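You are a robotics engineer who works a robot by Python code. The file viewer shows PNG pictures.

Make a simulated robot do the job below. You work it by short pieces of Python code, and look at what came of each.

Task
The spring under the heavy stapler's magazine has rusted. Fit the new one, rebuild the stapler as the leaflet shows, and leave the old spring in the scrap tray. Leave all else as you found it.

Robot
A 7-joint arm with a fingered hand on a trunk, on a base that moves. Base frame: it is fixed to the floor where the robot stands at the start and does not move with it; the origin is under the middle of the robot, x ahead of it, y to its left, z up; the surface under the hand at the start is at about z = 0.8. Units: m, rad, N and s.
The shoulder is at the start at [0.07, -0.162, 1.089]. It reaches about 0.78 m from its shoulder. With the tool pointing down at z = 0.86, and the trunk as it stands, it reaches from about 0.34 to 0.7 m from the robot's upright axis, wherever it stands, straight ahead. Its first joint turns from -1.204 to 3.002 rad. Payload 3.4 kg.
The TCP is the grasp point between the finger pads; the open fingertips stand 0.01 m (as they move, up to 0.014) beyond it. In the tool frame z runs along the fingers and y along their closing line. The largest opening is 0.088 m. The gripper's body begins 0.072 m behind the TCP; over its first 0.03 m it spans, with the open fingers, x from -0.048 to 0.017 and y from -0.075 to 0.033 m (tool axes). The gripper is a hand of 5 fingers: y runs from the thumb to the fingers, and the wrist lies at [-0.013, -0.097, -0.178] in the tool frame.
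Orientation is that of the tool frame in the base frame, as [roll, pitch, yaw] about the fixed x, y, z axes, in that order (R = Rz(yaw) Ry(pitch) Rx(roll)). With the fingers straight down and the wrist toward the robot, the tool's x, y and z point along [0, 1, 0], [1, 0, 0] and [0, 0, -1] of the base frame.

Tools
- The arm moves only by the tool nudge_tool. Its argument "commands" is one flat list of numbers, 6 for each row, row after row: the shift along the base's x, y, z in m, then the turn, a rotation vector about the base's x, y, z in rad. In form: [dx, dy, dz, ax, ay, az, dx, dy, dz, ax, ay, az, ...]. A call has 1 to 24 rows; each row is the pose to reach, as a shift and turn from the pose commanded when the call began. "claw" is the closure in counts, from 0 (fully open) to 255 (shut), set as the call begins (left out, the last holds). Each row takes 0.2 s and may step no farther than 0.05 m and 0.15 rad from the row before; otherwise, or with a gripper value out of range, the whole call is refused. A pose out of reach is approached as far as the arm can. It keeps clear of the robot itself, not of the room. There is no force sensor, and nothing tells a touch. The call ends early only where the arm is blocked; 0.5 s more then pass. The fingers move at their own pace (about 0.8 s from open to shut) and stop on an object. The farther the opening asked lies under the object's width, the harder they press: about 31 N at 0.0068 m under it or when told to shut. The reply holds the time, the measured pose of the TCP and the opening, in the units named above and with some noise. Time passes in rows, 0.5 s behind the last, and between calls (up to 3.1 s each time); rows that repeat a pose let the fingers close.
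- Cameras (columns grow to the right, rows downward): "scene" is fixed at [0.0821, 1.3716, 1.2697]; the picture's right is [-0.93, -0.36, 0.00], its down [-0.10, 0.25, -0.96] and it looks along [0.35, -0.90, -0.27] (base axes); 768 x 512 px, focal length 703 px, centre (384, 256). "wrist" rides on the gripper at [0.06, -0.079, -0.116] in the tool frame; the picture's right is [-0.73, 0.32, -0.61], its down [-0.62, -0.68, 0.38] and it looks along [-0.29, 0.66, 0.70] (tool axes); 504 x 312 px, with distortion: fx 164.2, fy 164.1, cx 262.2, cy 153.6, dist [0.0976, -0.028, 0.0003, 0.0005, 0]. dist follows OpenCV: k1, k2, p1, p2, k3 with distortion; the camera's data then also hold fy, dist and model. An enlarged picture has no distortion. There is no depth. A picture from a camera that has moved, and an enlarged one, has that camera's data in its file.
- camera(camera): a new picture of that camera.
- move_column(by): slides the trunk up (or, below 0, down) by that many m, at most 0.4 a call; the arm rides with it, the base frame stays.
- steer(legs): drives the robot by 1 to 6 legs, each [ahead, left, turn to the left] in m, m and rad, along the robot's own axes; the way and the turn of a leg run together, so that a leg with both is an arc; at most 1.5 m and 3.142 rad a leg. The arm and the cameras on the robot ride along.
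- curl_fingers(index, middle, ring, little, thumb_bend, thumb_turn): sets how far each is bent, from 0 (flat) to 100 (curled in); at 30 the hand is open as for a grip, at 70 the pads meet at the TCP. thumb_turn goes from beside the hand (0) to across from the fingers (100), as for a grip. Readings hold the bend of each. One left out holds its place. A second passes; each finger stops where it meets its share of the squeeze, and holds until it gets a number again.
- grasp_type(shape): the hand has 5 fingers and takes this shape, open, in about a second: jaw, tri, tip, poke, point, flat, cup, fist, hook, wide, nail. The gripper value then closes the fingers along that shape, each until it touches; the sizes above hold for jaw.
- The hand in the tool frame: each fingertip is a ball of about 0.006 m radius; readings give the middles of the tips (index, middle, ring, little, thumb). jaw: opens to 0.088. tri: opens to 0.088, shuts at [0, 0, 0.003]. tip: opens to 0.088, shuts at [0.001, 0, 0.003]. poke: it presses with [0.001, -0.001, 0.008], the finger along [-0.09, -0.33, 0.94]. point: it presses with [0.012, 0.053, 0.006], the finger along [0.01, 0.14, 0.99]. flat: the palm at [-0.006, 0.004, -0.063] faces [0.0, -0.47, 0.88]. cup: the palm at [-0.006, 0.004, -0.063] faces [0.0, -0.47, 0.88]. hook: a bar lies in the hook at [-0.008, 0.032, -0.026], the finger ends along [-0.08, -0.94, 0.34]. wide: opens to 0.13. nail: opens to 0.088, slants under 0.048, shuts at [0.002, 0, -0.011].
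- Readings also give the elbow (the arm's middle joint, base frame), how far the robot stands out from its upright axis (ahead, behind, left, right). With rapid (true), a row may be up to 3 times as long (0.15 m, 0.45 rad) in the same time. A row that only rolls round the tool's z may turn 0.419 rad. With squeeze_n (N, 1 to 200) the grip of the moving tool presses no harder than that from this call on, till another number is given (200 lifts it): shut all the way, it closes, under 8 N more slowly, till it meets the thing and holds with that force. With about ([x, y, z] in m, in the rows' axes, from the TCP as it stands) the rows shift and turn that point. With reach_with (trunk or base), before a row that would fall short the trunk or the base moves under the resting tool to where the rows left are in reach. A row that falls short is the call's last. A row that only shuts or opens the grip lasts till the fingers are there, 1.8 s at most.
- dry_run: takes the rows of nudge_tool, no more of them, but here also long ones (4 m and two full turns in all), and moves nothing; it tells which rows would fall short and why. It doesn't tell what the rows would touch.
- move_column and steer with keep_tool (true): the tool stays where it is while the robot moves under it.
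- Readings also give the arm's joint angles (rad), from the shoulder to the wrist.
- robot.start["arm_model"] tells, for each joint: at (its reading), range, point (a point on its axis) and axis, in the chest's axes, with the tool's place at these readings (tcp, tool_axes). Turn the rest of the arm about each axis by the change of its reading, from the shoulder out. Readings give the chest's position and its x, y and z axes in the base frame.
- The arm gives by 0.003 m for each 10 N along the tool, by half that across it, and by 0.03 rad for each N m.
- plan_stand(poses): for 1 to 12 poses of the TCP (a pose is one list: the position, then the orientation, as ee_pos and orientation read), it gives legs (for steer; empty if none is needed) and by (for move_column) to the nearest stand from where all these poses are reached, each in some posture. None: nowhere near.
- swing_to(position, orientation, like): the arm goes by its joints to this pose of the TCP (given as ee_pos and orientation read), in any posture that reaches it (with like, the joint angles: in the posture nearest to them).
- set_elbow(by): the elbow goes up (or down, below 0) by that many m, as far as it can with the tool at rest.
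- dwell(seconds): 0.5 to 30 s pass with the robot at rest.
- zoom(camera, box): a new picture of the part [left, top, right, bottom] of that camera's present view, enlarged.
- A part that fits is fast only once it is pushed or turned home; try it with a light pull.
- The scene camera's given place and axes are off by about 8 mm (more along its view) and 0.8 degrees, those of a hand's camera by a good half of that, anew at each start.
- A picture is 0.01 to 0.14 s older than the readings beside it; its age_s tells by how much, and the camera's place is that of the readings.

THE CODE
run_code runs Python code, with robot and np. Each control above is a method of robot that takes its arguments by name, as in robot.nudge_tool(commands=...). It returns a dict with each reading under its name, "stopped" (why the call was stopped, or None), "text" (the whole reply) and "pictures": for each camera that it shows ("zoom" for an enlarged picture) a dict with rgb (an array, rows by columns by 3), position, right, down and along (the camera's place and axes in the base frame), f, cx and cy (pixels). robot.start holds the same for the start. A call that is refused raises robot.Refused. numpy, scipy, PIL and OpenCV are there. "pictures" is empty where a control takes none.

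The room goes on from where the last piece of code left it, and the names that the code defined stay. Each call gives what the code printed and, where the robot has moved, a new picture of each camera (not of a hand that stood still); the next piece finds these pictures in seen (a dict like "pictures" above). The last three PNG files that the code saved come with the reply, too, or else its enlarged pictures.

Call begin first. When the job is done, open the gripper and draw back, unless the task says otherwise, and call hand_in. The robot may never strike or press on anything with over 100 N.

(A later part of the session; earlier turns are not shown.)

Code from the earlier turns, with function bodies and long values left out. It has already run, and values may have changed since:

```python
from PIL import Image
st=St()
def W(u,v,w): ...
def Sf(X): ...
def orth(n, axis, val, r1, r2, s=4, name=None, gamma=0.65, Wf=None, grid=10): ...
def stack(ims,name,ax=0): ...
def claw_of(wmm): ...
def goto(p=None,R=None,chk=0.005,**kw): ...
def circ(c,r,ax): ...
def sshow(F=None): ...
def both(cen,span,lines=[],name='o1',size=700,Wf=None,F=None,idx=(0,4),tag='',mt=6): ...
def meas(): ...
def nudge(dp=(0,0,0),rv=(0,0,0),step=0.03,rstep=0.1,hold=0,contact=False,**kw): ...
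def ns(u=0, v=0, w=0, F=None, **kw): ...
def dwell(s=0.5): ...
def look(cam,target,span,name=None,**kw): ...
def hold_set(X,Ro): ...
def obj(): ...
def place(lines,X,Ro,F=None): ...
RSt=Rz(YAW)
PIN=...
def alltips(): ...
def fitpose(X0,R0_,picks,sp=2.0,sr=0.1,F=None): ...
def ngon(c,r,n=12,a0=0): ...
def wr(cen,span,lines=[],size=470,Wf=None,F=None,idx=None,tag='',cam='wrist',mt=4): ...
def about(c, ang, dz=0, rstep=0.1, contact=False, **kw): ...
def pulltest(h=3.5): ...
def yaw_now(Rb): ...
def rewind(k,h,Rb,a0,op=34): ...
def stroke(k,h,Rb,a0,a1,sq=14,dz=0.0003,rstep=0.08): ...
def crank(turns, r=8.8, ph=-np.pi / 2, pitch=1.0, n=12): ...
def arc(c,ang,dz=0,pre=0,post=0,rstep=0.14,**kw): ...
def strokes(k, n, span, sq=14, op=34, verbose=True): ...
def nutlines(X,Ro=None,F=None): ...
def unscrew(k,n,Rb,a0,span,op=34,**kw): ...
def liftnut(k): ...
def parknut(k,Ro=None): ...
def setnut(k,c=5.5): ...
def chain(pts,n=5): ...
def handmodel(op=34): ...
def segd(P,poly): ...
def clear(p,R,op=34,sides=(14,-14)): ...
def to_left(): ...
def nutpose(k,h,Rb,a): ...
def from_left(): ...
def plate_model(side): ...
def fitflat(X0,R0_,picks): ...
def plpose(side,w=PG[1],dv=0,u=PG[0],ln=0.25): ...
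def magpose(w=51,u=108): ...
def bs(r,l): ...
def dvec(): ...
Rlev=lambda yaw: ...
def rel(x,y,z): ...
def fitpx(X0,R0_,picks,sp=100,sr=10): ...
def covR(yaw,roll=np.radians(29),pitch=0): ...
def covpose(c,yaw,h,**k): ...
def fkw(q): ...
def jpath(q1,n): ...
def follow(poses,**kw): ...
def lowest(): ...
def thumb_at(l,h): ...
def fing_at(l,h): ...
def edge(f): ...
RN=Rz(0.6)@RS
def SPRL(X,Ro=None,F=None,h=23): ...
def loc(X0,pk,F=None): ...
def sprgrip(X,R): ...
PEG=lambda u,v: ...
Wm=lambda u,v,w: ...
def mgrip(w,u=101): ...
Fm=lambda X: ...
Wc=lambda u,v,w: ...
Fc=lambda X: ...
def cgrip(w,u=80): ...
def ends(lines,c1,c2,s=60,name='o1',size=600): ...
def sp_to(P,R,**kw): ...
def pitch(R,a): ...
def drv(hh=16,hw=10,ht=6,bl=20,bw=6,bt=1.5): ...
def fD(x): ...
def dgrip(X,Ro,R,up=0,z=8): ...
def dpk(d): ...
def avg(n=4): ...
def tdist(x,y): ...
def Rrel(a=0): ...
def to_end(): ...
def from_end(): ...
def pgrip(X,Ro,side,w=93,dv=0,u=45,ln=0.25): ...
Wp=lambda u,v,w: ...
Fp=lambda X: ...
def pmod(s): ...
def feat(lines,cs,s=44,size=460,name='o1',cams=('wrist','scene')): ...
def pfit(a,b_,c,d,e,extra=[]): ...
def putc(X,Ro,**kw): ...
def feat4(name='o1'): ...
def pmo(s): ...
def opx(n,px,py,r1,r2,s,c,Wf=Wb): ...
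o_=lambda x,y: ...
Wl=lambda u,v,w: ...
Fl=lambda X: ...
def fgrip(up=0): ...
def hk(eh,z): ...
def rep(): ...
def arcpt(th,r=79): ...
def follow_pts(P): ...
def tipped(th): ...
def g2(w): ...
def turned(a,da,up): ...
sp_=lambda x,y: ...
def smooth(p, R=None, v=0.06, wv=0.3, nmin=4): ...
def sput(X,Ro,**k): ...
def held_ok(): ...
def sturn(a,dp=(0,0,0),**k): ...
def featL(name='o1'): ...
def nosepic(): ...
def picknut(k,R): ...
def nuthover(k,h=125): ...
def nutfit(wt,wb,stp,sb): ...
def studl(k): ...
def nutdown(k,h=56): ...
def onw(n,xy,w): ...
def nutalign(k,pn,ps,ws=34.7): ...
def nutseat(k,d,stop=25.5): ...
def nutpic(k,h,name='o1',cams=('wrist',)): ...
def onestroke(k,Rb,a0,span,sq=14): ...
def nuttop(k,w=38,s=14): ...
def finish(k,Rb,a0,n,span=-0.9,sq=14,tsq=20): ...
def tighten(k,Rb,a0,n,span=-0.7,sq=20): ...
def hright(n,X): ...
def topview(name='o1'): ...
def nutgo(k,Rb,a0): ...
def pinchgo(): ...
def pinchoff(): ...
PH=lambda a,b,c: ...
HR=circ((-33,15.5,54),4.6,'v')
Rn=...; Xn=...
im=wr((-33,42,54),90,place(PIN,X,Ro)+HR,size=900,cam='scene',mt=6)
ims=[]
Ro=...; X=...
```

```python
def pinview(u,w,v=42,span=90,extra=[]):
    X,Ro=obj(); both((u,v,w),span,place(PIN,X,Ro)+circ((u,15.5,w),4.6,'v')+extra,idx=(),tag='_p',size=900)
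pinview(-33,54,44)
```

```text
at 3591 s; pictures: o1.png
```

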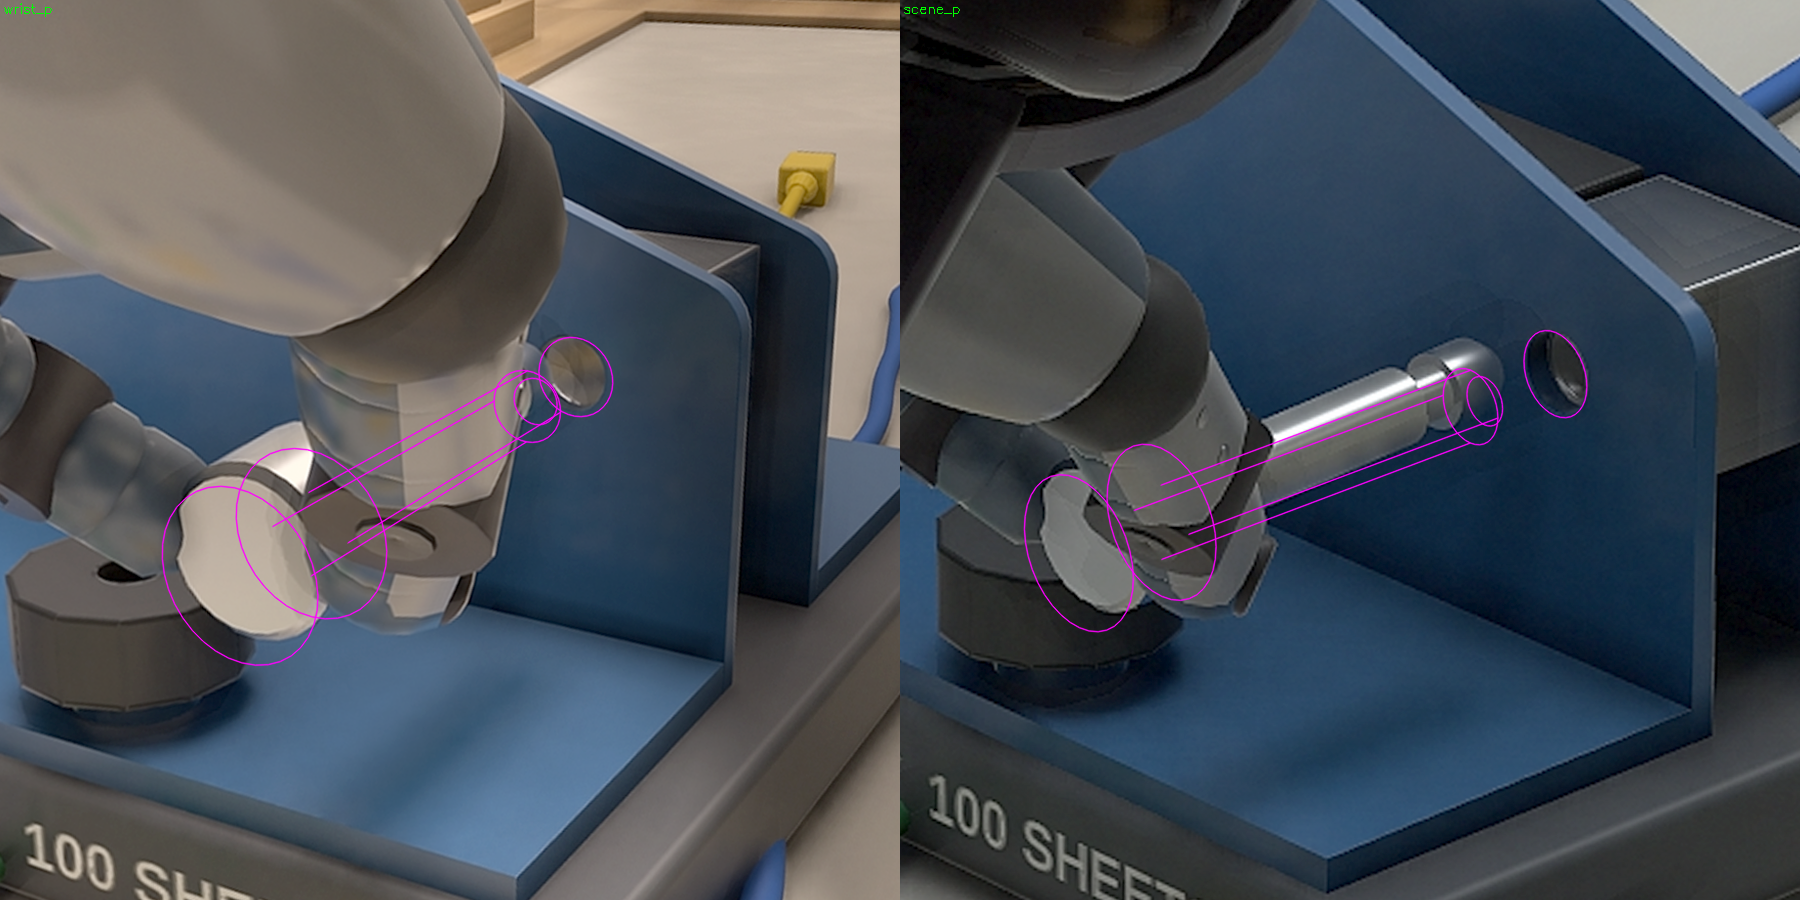

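```python
X,Ro=obj()
Xn,Rn=fitpose(X,Ro,[((0,26.5,0),'wrist_p',(254,551)),((0,26.5,0),'scene_p',(194,533)),((0,-28.5,0),'scene_p',(585,370)),((0,-28.5,0),'wrist_p',(530,372))],sp=1.5,sr=0.3)
hold_set(Xn,Rn); X,Ro=obj(); t=np.array(st.r['fingertips']); print('head-mid in tool',(st.R.T@(X+Ro@np.array([0,0.0235,0])-st.p)*1000).round(1),((t[0]+t[4])*500).round(1))
sput(W(-33,49,54),RSt,v=0.03); sput(W(-33,45.7,54),RSt,v=0.02); alltips()
pinview(-33,54,24,span=45)
```

```text
shift [ 0.18 -1.3   2.31] rot deg [-0.72  0.    2.19] res mm [ 0.02  0.02 -0.03  0.02 -0.02 -0.05  0.02  0.08]
head-mid in tool [-0.7  0.1  4.5] [ 0.8 -0.8  2.1]
[[1.0, 10.5, 2.5], [-6.5, -2.1, -49.2], [-21.2, -4.8, -55.1], [-31.0, -4.6, -58.8], [1.5, -11.9, 2.4]] [66.0, 100.0, 100.0, 100.0, 64.0, 100.0]
at 3594 s; pictures: scene, wrist, o1.png
```

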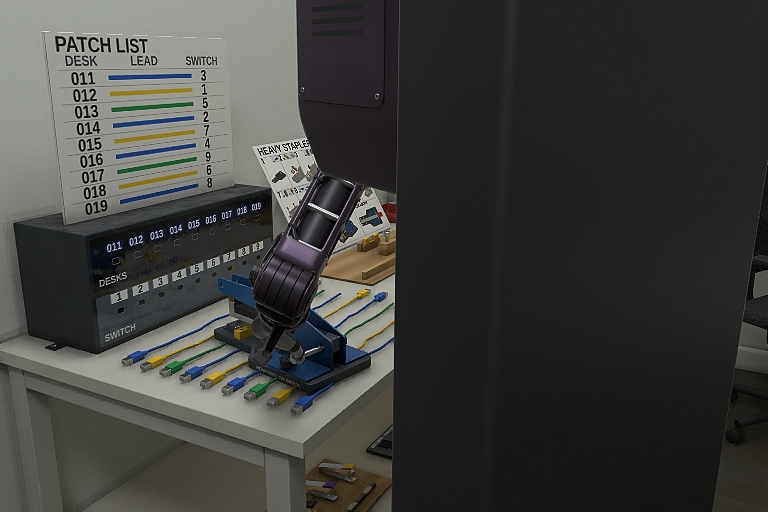

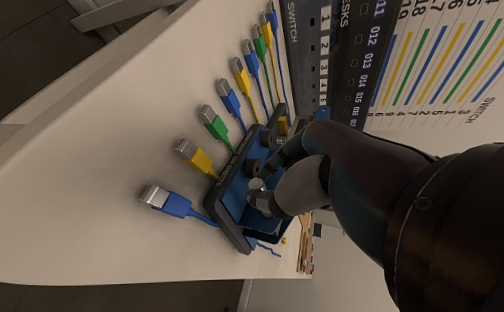

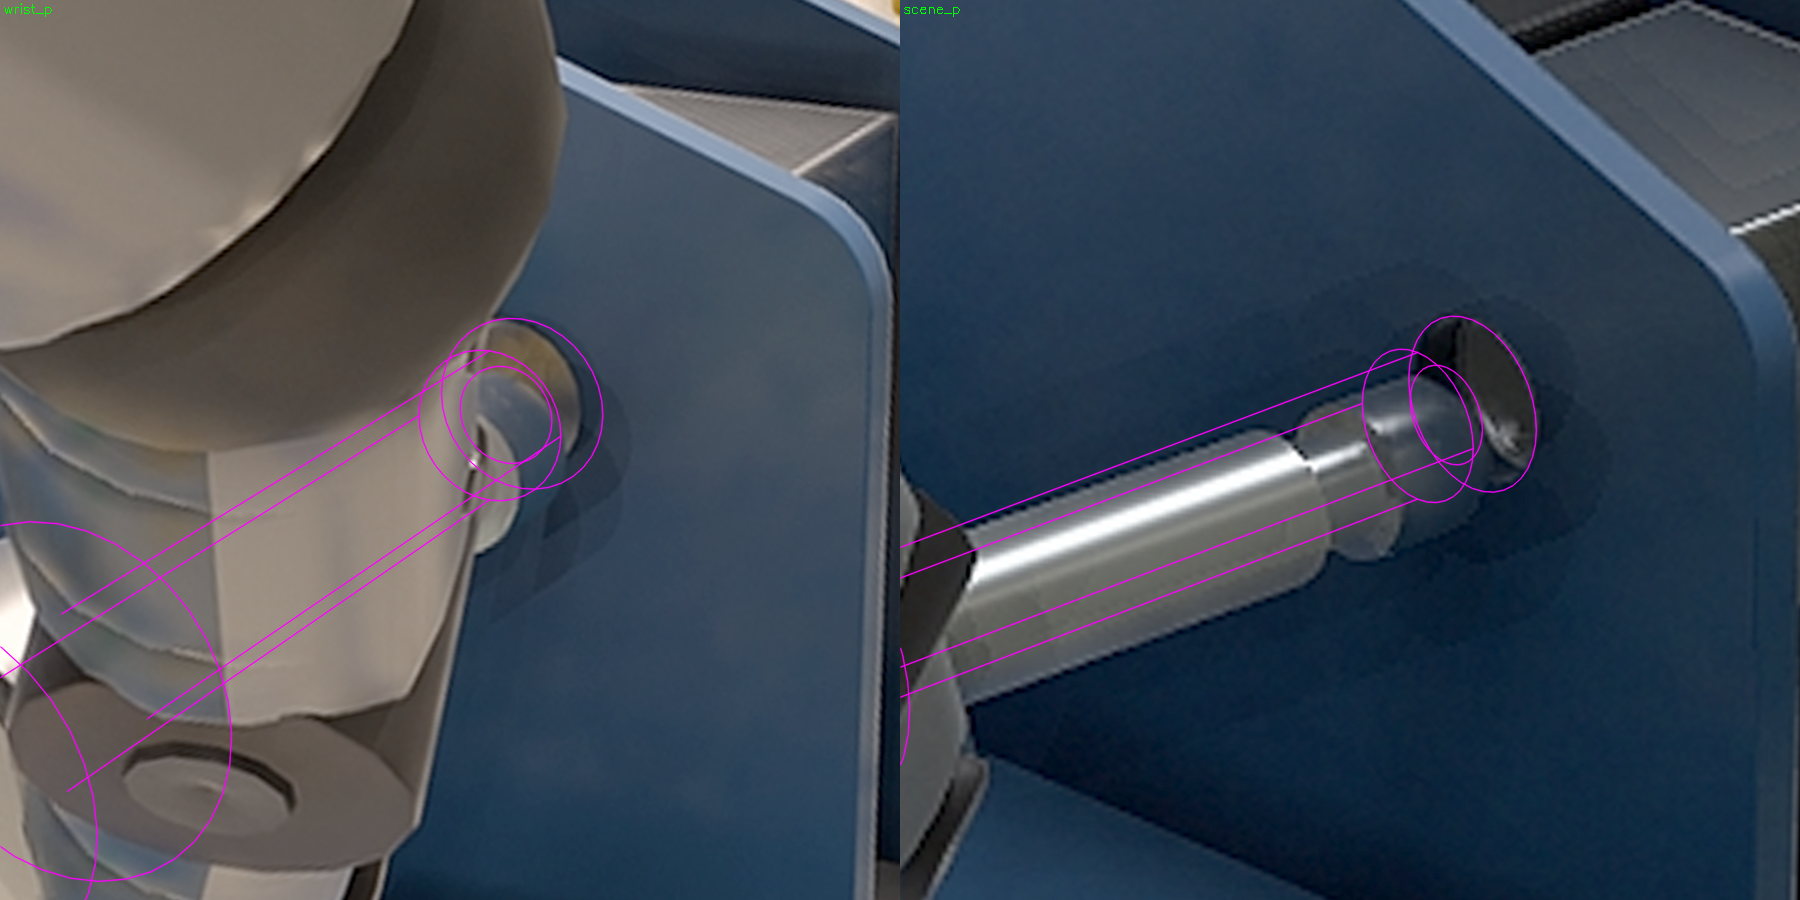

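```python
ns(1.2,0,1.2,hold=1,contact=True); ns(0,-1.5,0,hold=2,contact=True); print((st.dev@RSt*1000).round(1))
X,Ro=obj(); hold_set(X-RSt@np.array([1.2,0,1.2])/1000,Ro)
pinview(-33,54,24,span=45)
```

```text
[-0.5  0.1  0.5]
at 3595 s; pictures: scene, wrist, o1.png
```

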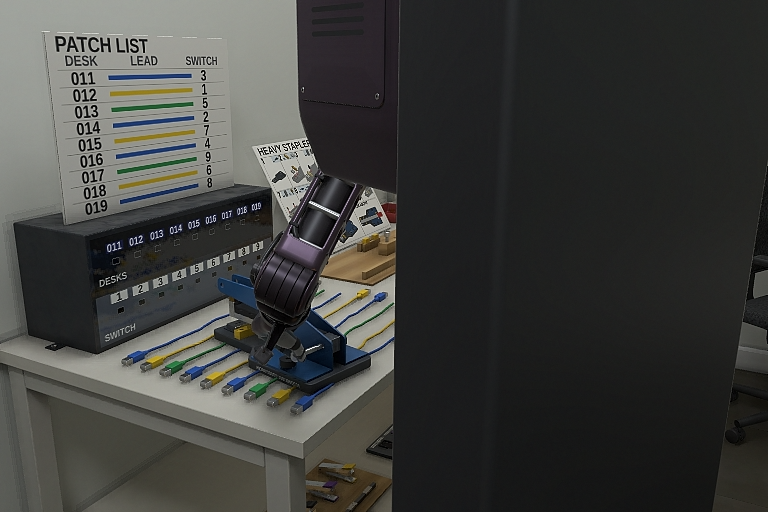

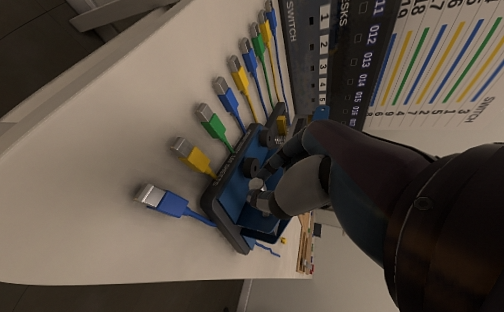

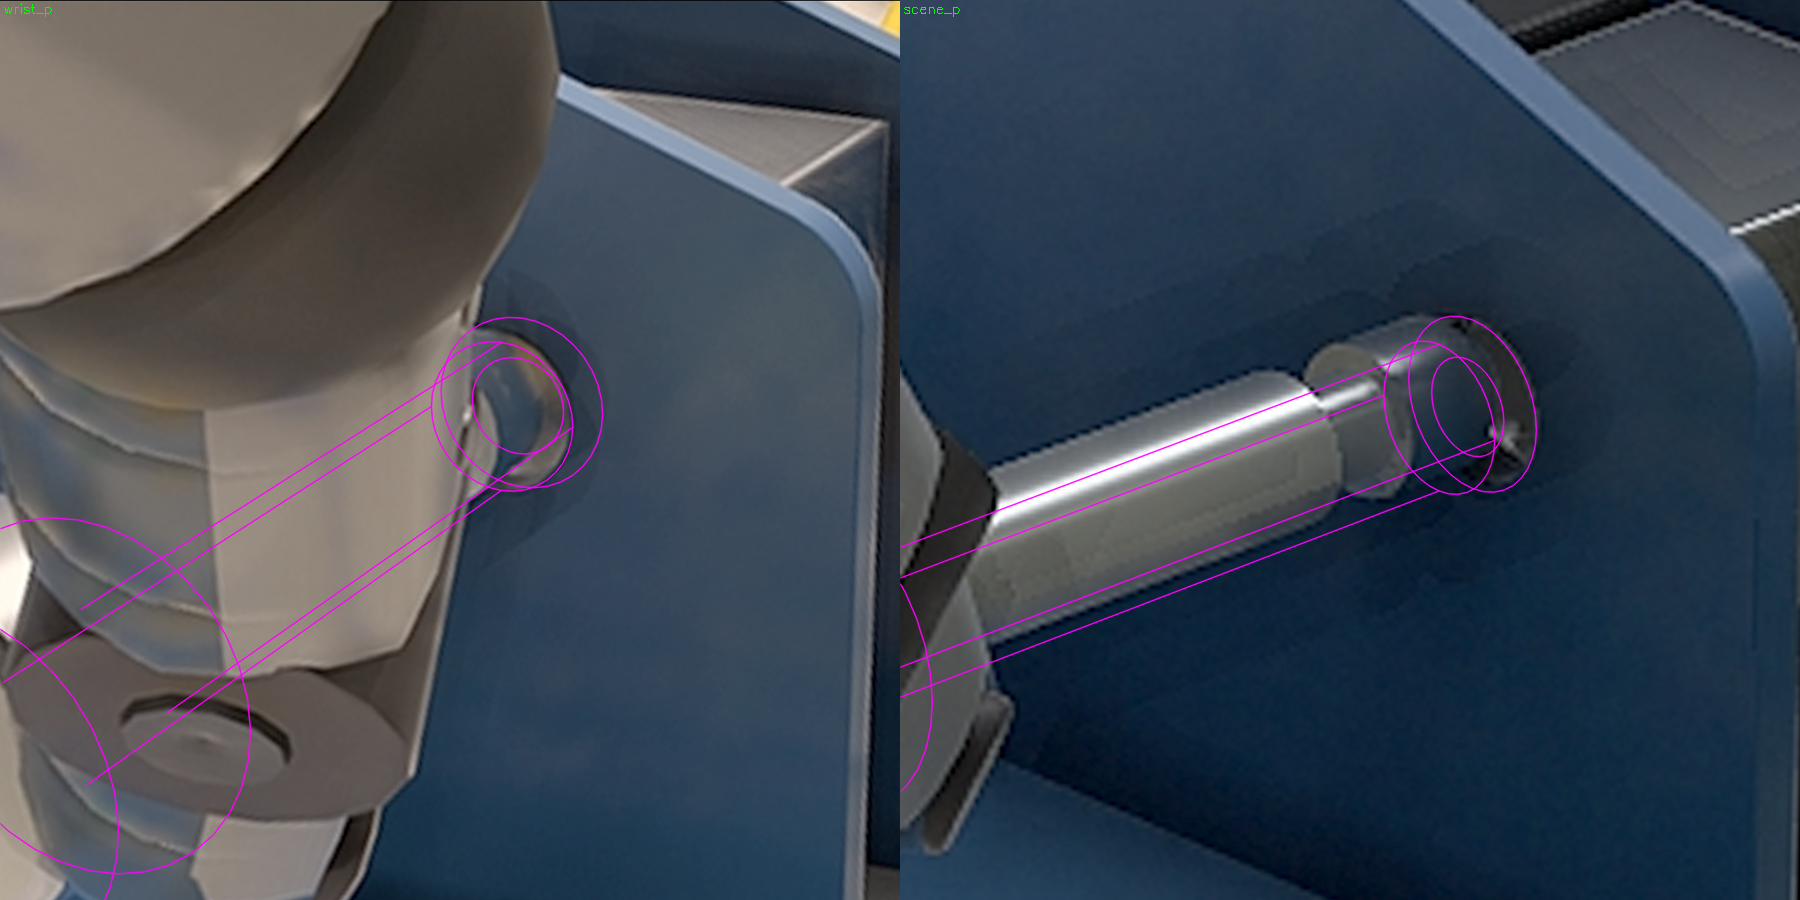

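```python
ns(0,0,-0.8,contact=True); ns(0,-5,0,step=0.001,hold=2,contact=True); print((st.dev@RSt*1000).round(1)); alltips()
X,Ro=obj(); hold_set(X+RSt@np.array([0,0,0.8])/1000,Ro)
pinview(-33,54,35,span=80)
```

```text
[-0.2 -0.8 -0.2]
[[1.0, 10.5, 2.5], [-6.5, -2.1, -49.2], [-21.2, -4.8, -55.1], [-31.0, -4.6, -58.8], [1.5, -11.9, 2.4]] [66.0, 100.0, 100.0, 100.0, 64.0, 100.0]
at 3597 s; pictures: scene, wrist, o1.png
```

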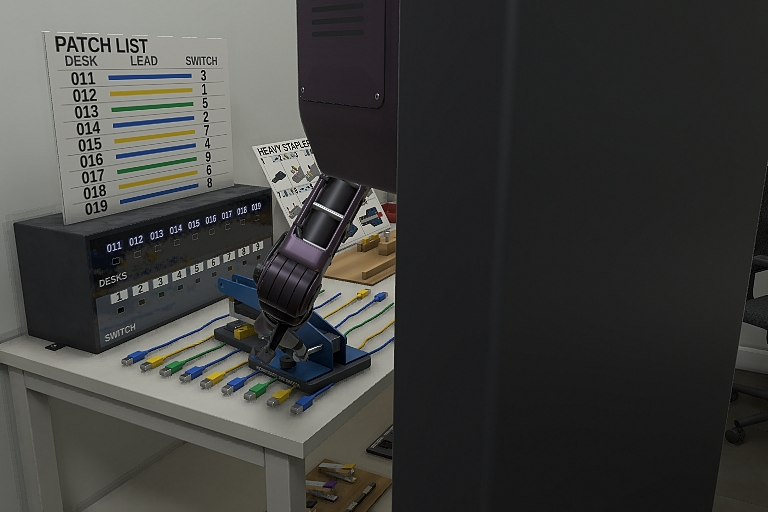

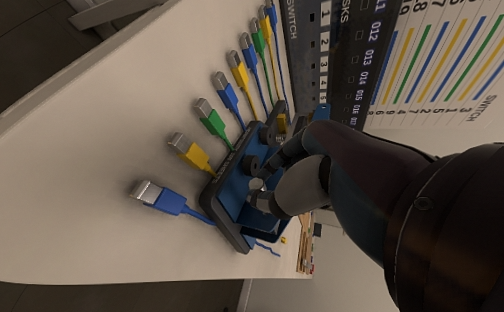

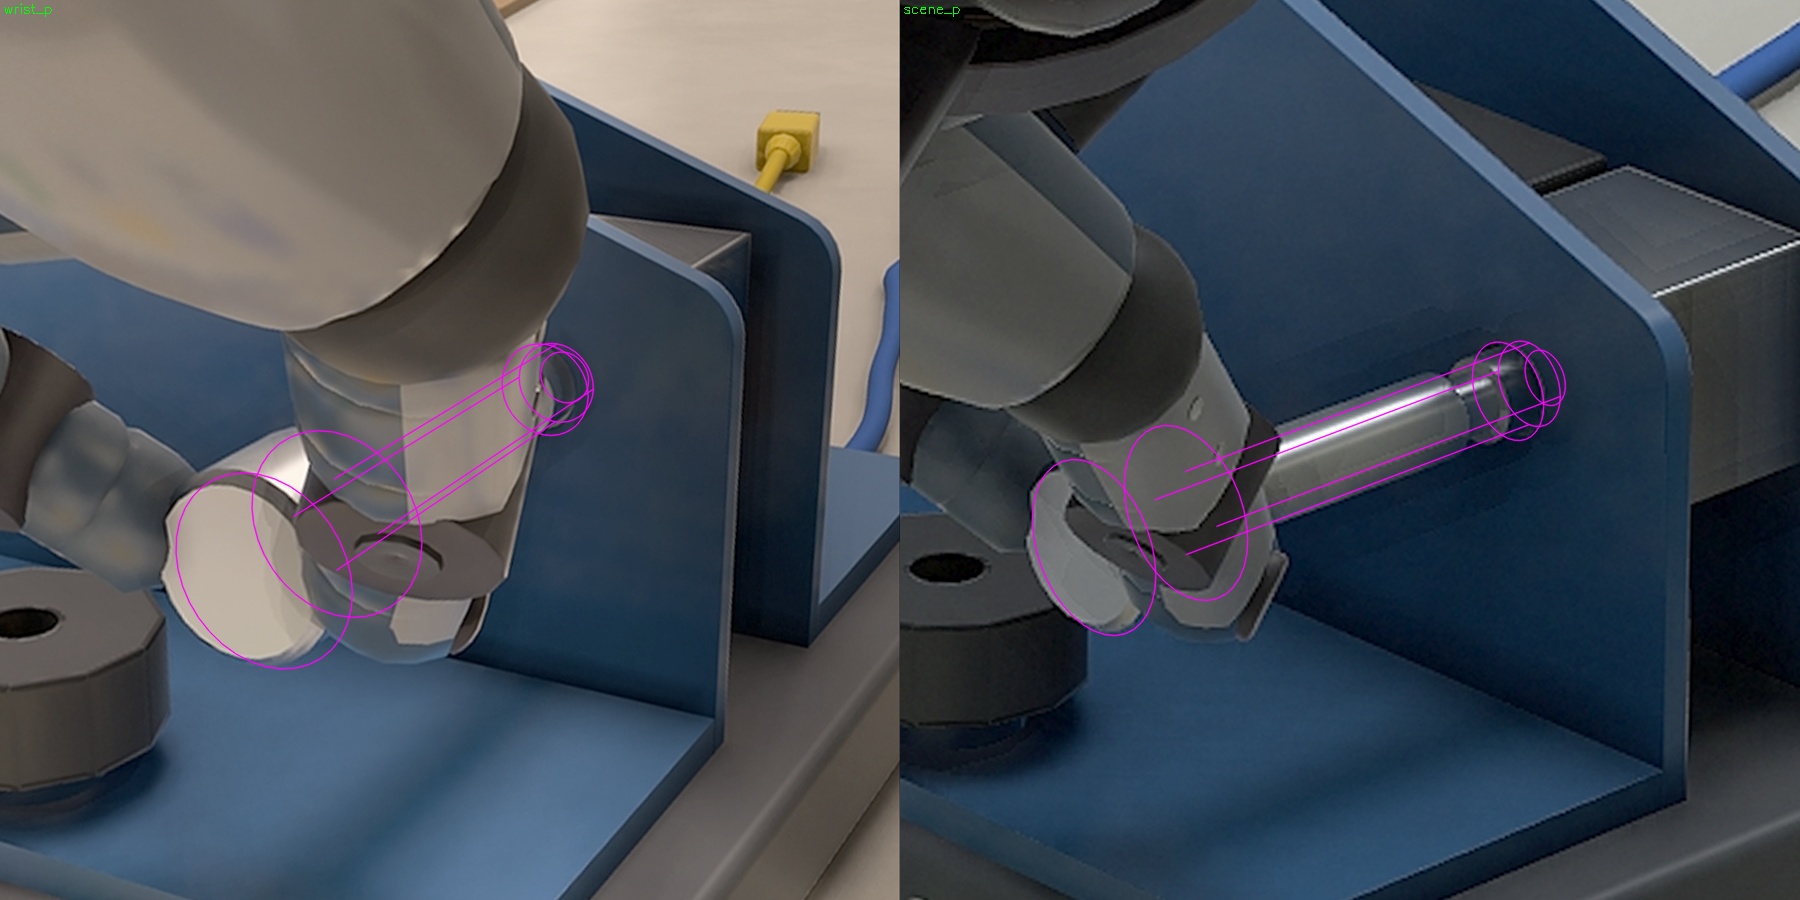

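```python
def feed(vs,lim=1.6):
    for v in vs:
        ns(0,v-Sf(obj()[0])[1],0,step=0.0012,hold=2,contact=True); d=st.dev@RSt*1000; print(v,d.round(1),round(st.w*1000,1))
        if d[1]>lim: return False
    return True
feed([36,33,30,27,23])
pinview(-33,54,30,span=80)
```

```text
36 [ 0.  -0.6  0.5] 14.4
33 [0.1 0.  0.3] 14.4
30 [-0.7 -0.4 -0.2] 15.5
27 [-0.   0.3  1.1] 15.6
23 [-0.8  0.2  1.1] 15.6
at 3603 s; pictures: scene, wrist, o1.png
```

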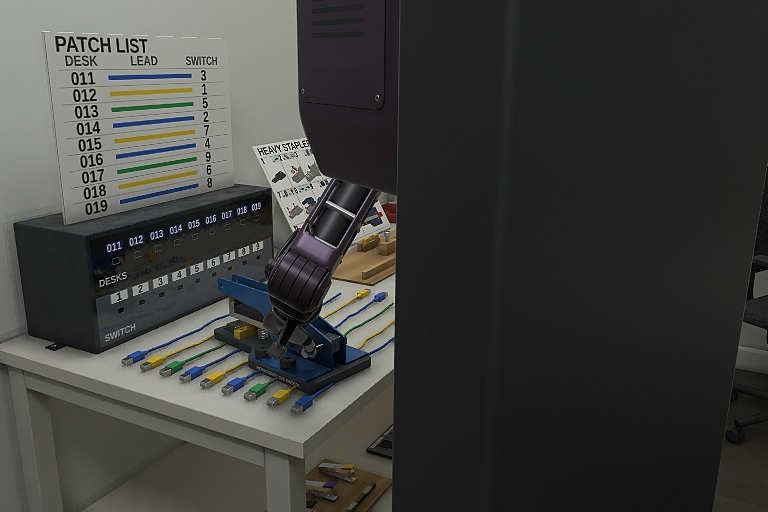

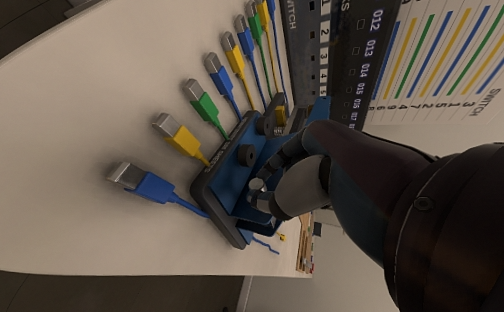

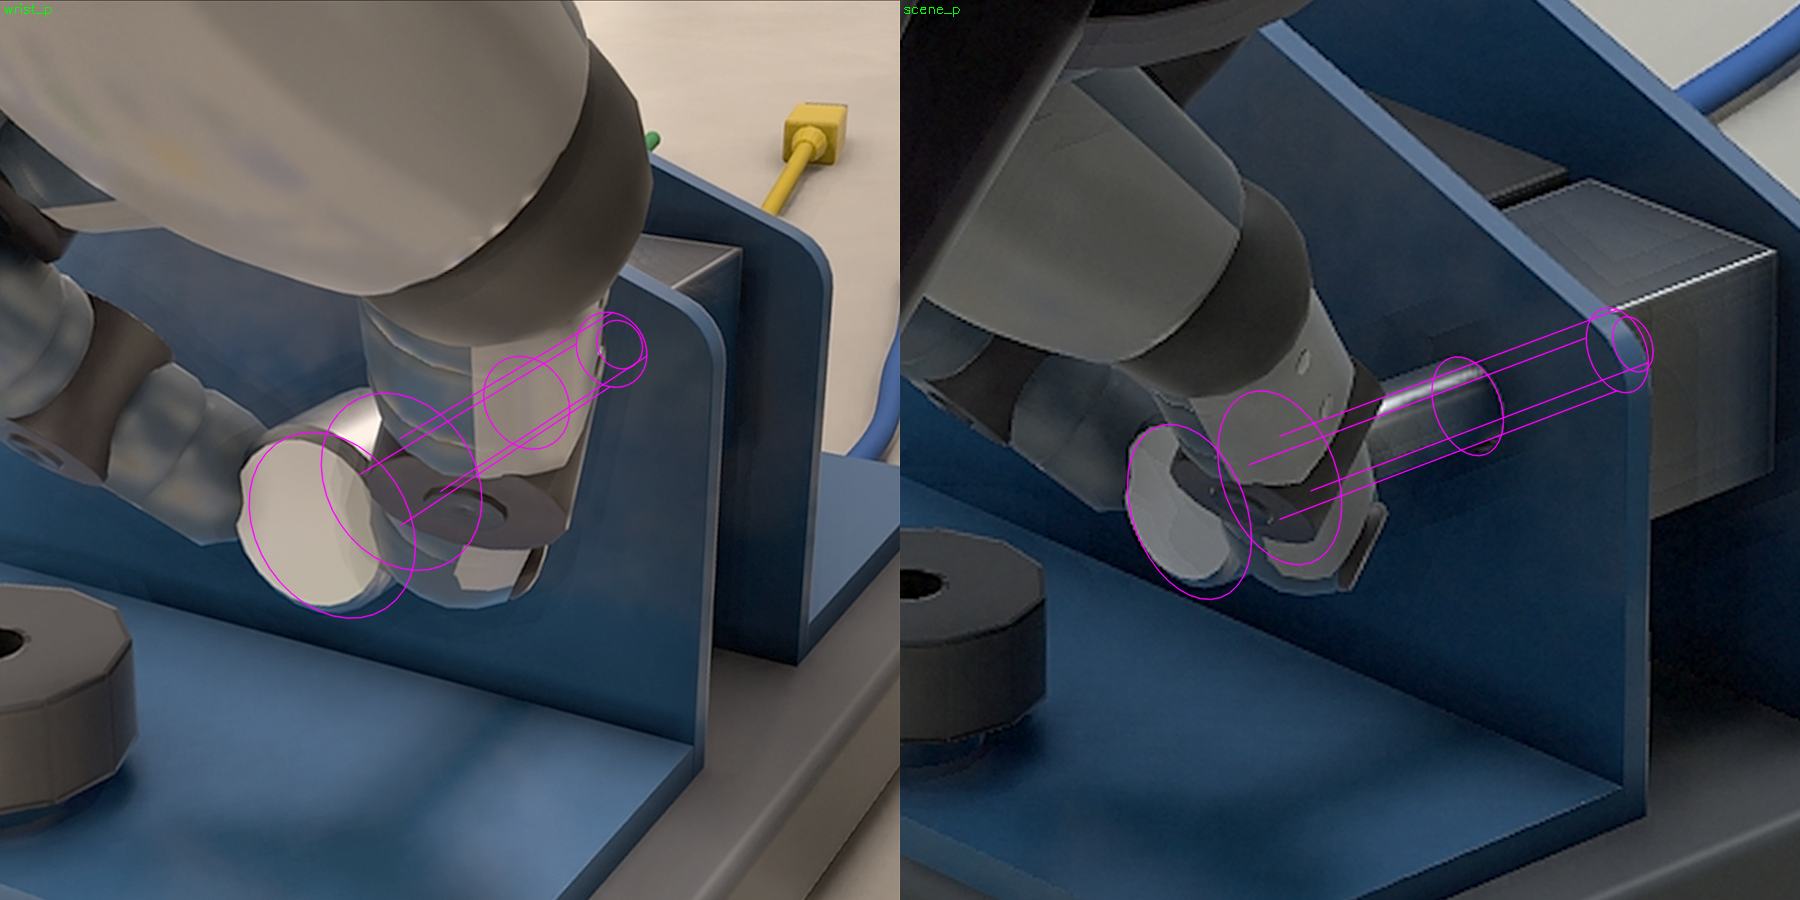

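```python
ns(0,0,-0.5,contact=True)
feed([19,16,13,10,7,4])
pinview(-33,54,15,span=80)
```

```text
19 [ 0.3 -0.5  0.5] 15.6
16 [-0.3  0.1  0.6] 15.6
13 [0.1 0.6 0.2] 15.2
10 [-0.9 -0.8  0.8] 15.4
7 [ 0.2  0.3 -0.1] 15.4
4 [0.2 0.3 0.4] 15.4
at 3610 s; pictures: scene, wrist, o1.png
```

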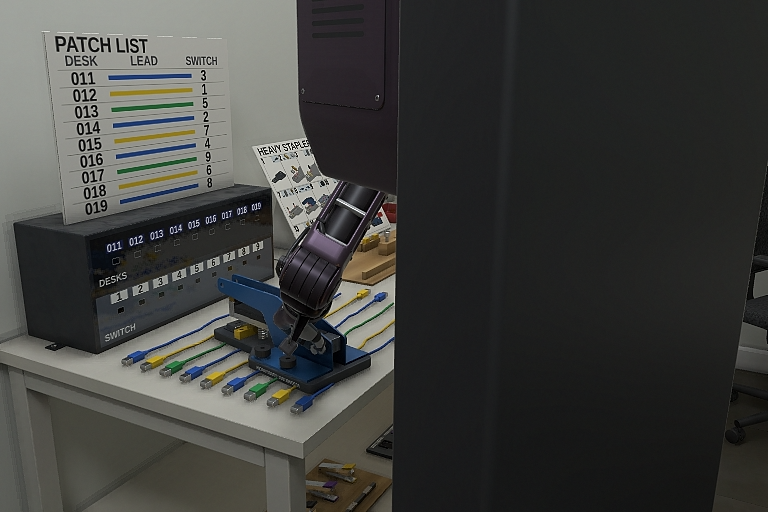

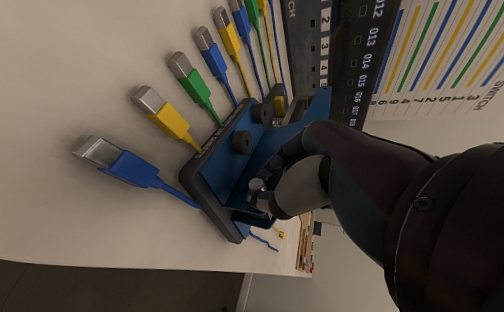

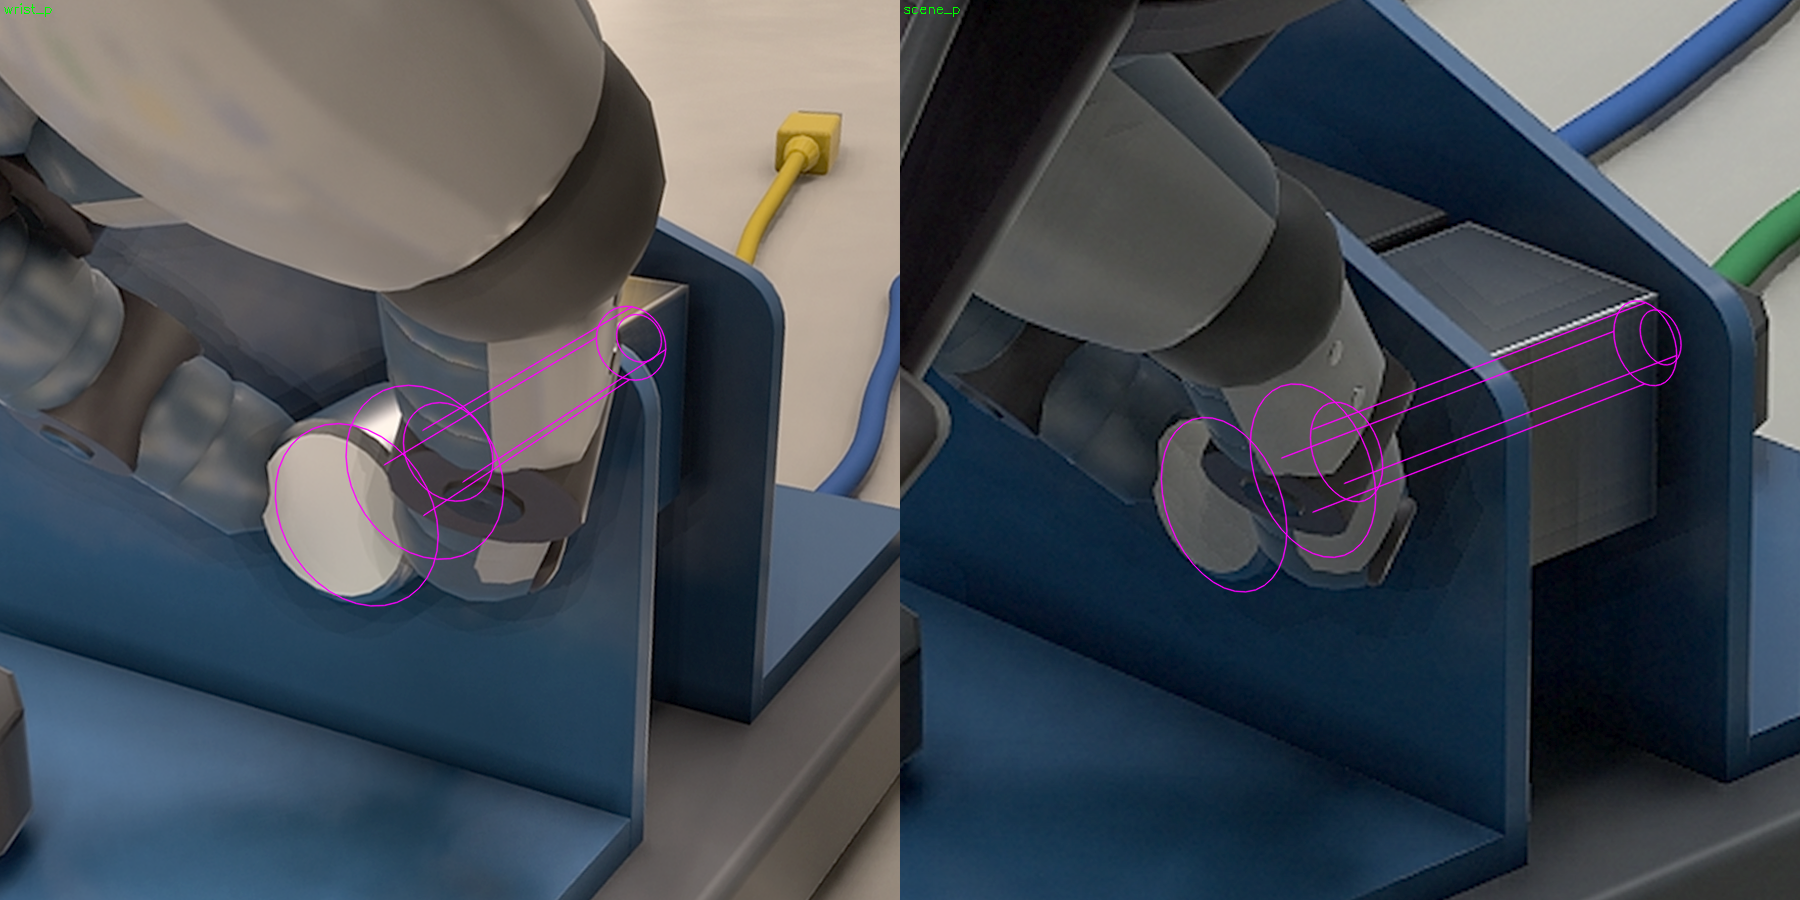

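```python
feed([2,0.5,-1],lim=1.3)
nudge(claw=claw_of(26),hold=4,contact=True); ns(0,22,0,step=0.004,hold=1); sshow()
PHOME=lambda u,w: place(PIN,W(u,0,w),RSt)
both((-33,15,54),60,PHOME(-33,53.5),idx=(0,4),size=800)
```

```text
2 [-1.2  0.2  0.5] 15.4
0.5 [-0.4  0.8  0.7] 15.5
-1 [0.1 1.6 0.1] 15.0
tcp [-31.9  47.6  56.9] idx [-12.5  46.   54.8] mid [-34.8  65.5  92.9] th [-50.8  45.4  54.9] w 26.5 q [ 1.24  0.23 -2.39  1.6   0.34 -1.4   1.63]
at 3616 s; pictures: scene, wrist, o1.png
```

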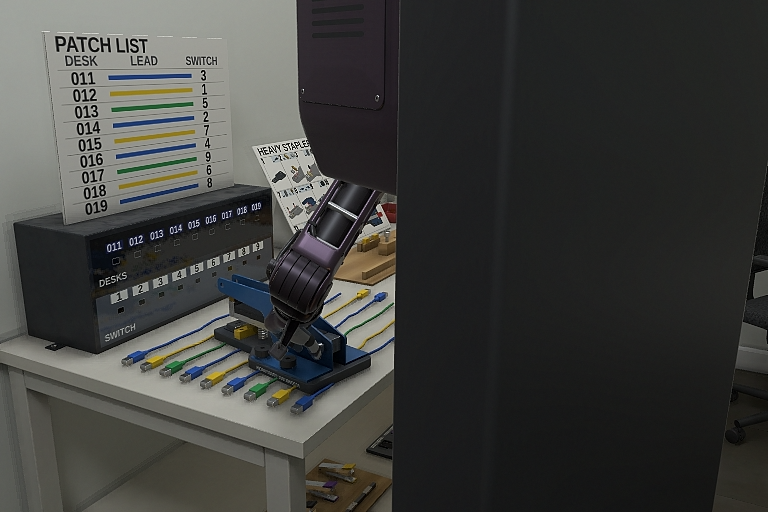

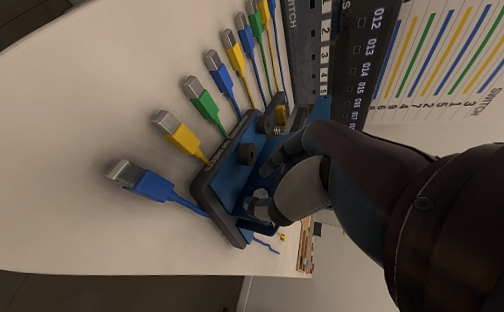

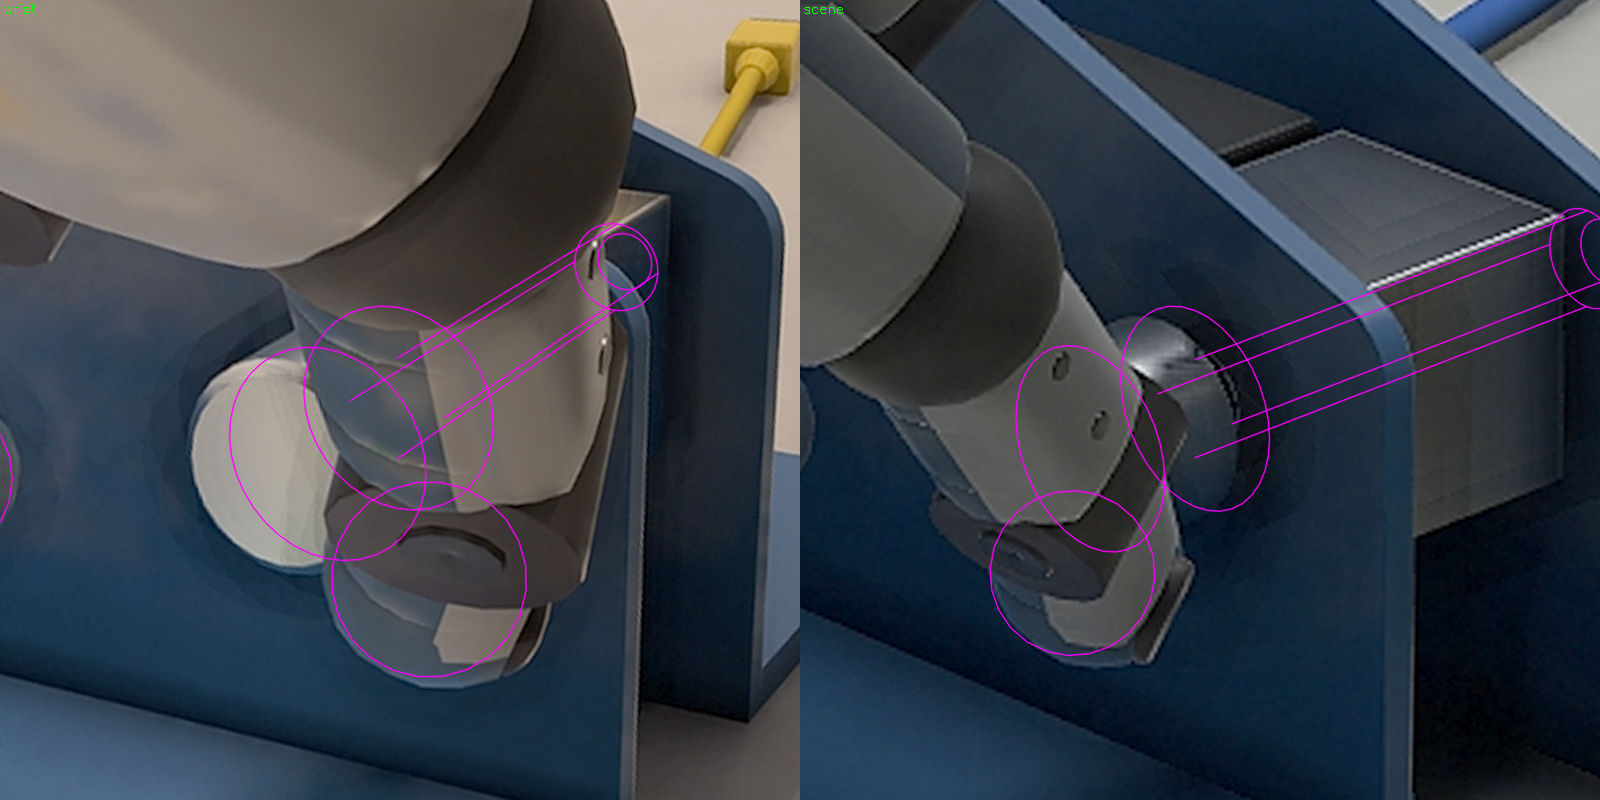

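```python
nudge(claw=255,squeeze_n=6,hold=4); sshow()
t=np.array(st.r['fingertips']); m=Sf(st.p+st.R@((t[0]+t[4])/2)); ns(-33-m[0],41-m[1],53.5-m[2],hold=1); sshow()
out=[]
for v in (38,36.5,35,34,33,32):
    m=Sf(st.p+st.R@((t[0]+t[4])/2)); ns(0,v-m[1],0,step=0.001,hold=2,contact=True); d=st.dev@RSt*1000; out.append((v,d.round(1).tolist()))
    if d[1]>1.8: break
print(out)
ns(0,10,0,step=0.004,contact=True); ns(0,10,45,step=0.01,hold=1)
both((-33,15,54),60,PHOME(-33,53.5),idx=(),size=800)
```

```text
tcp [-31.9  47.6  56.9] idx [-31.1  47.6  53.4] mid [-33.9  70.9  99.9] th [-37.7  44.9  54.9] w 0.0 q [ 1.24  0.23 -2.39  1.6   0.35 -1.4   1.63]
tcp [-30.7  42.5  56.1] idx [-28.1  41.8  53.1] mid [-34.4  63.9  96.7] th [-36.2  39.   54.8] w 0.0 q [ 1.24  0.24 -2.39  1.6   0.34 -1.39  1.63]
[(38, [-0.2, 1.4, 0.6]), (36.5, [0.3, 2.3, -0.4])]
at 3633 s; pictures: scene, wrist, o1.png
```

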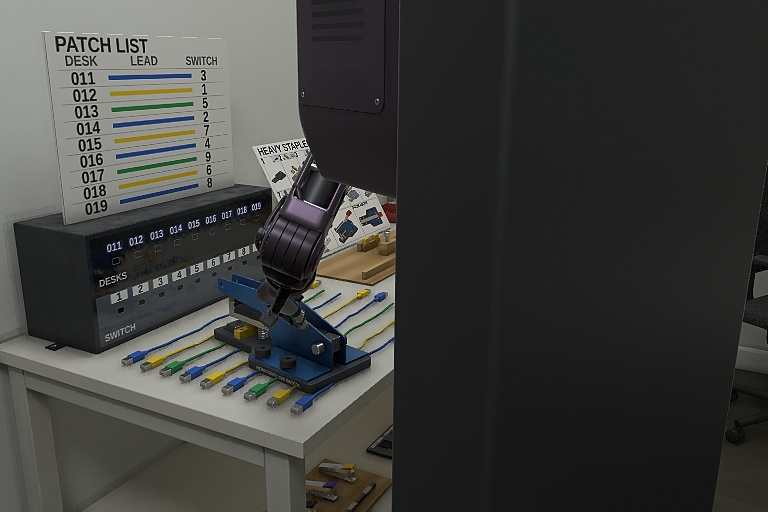

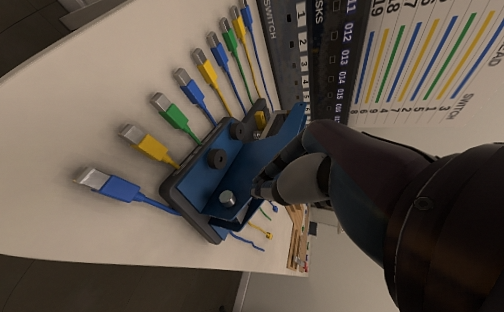

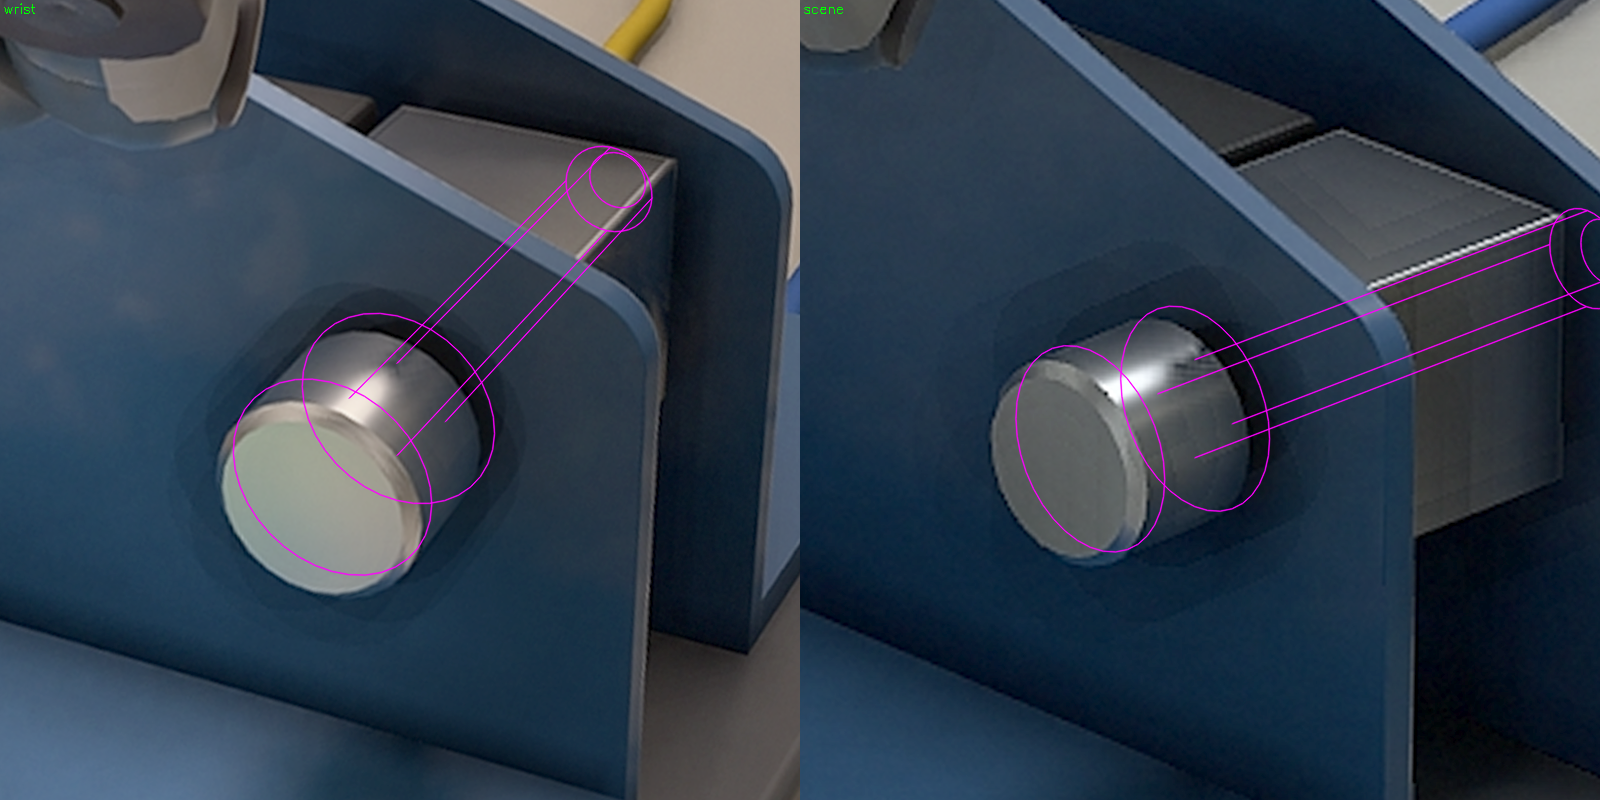

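```python
ns(0,0,70,step=0.02); goto(W(30,20,190),RN); print(st.q.round(2)); goto(W(69,-19,135),RN,hold=2); print(st.q.round(2))
V=look('wrist',W(-33,-5,54),0.09,'wrist_tv',w=1200,h=1200,maxt=10,savef=False); print('cam',Sf(V['position']).round(1))
a=orth('wrist_tv','w',54,(-55,-10),(-35,35),s=14,grid=5); b=orth('wrist_tv','w',66,(-55,-10),(-35,35),s=14,grid=5); stack([a,b],'o1',1)
```

```text
[ 1.79  0.58 -2.54  1.64  1.35 -0.09  0.44]
[ 1.31  0.64 -1.94  1.15  2.02 -0.42 -0.65]
cam [-33.1 -13.9 257.1]
at 3650 s; pictures: scene, wrist, o1.png
```

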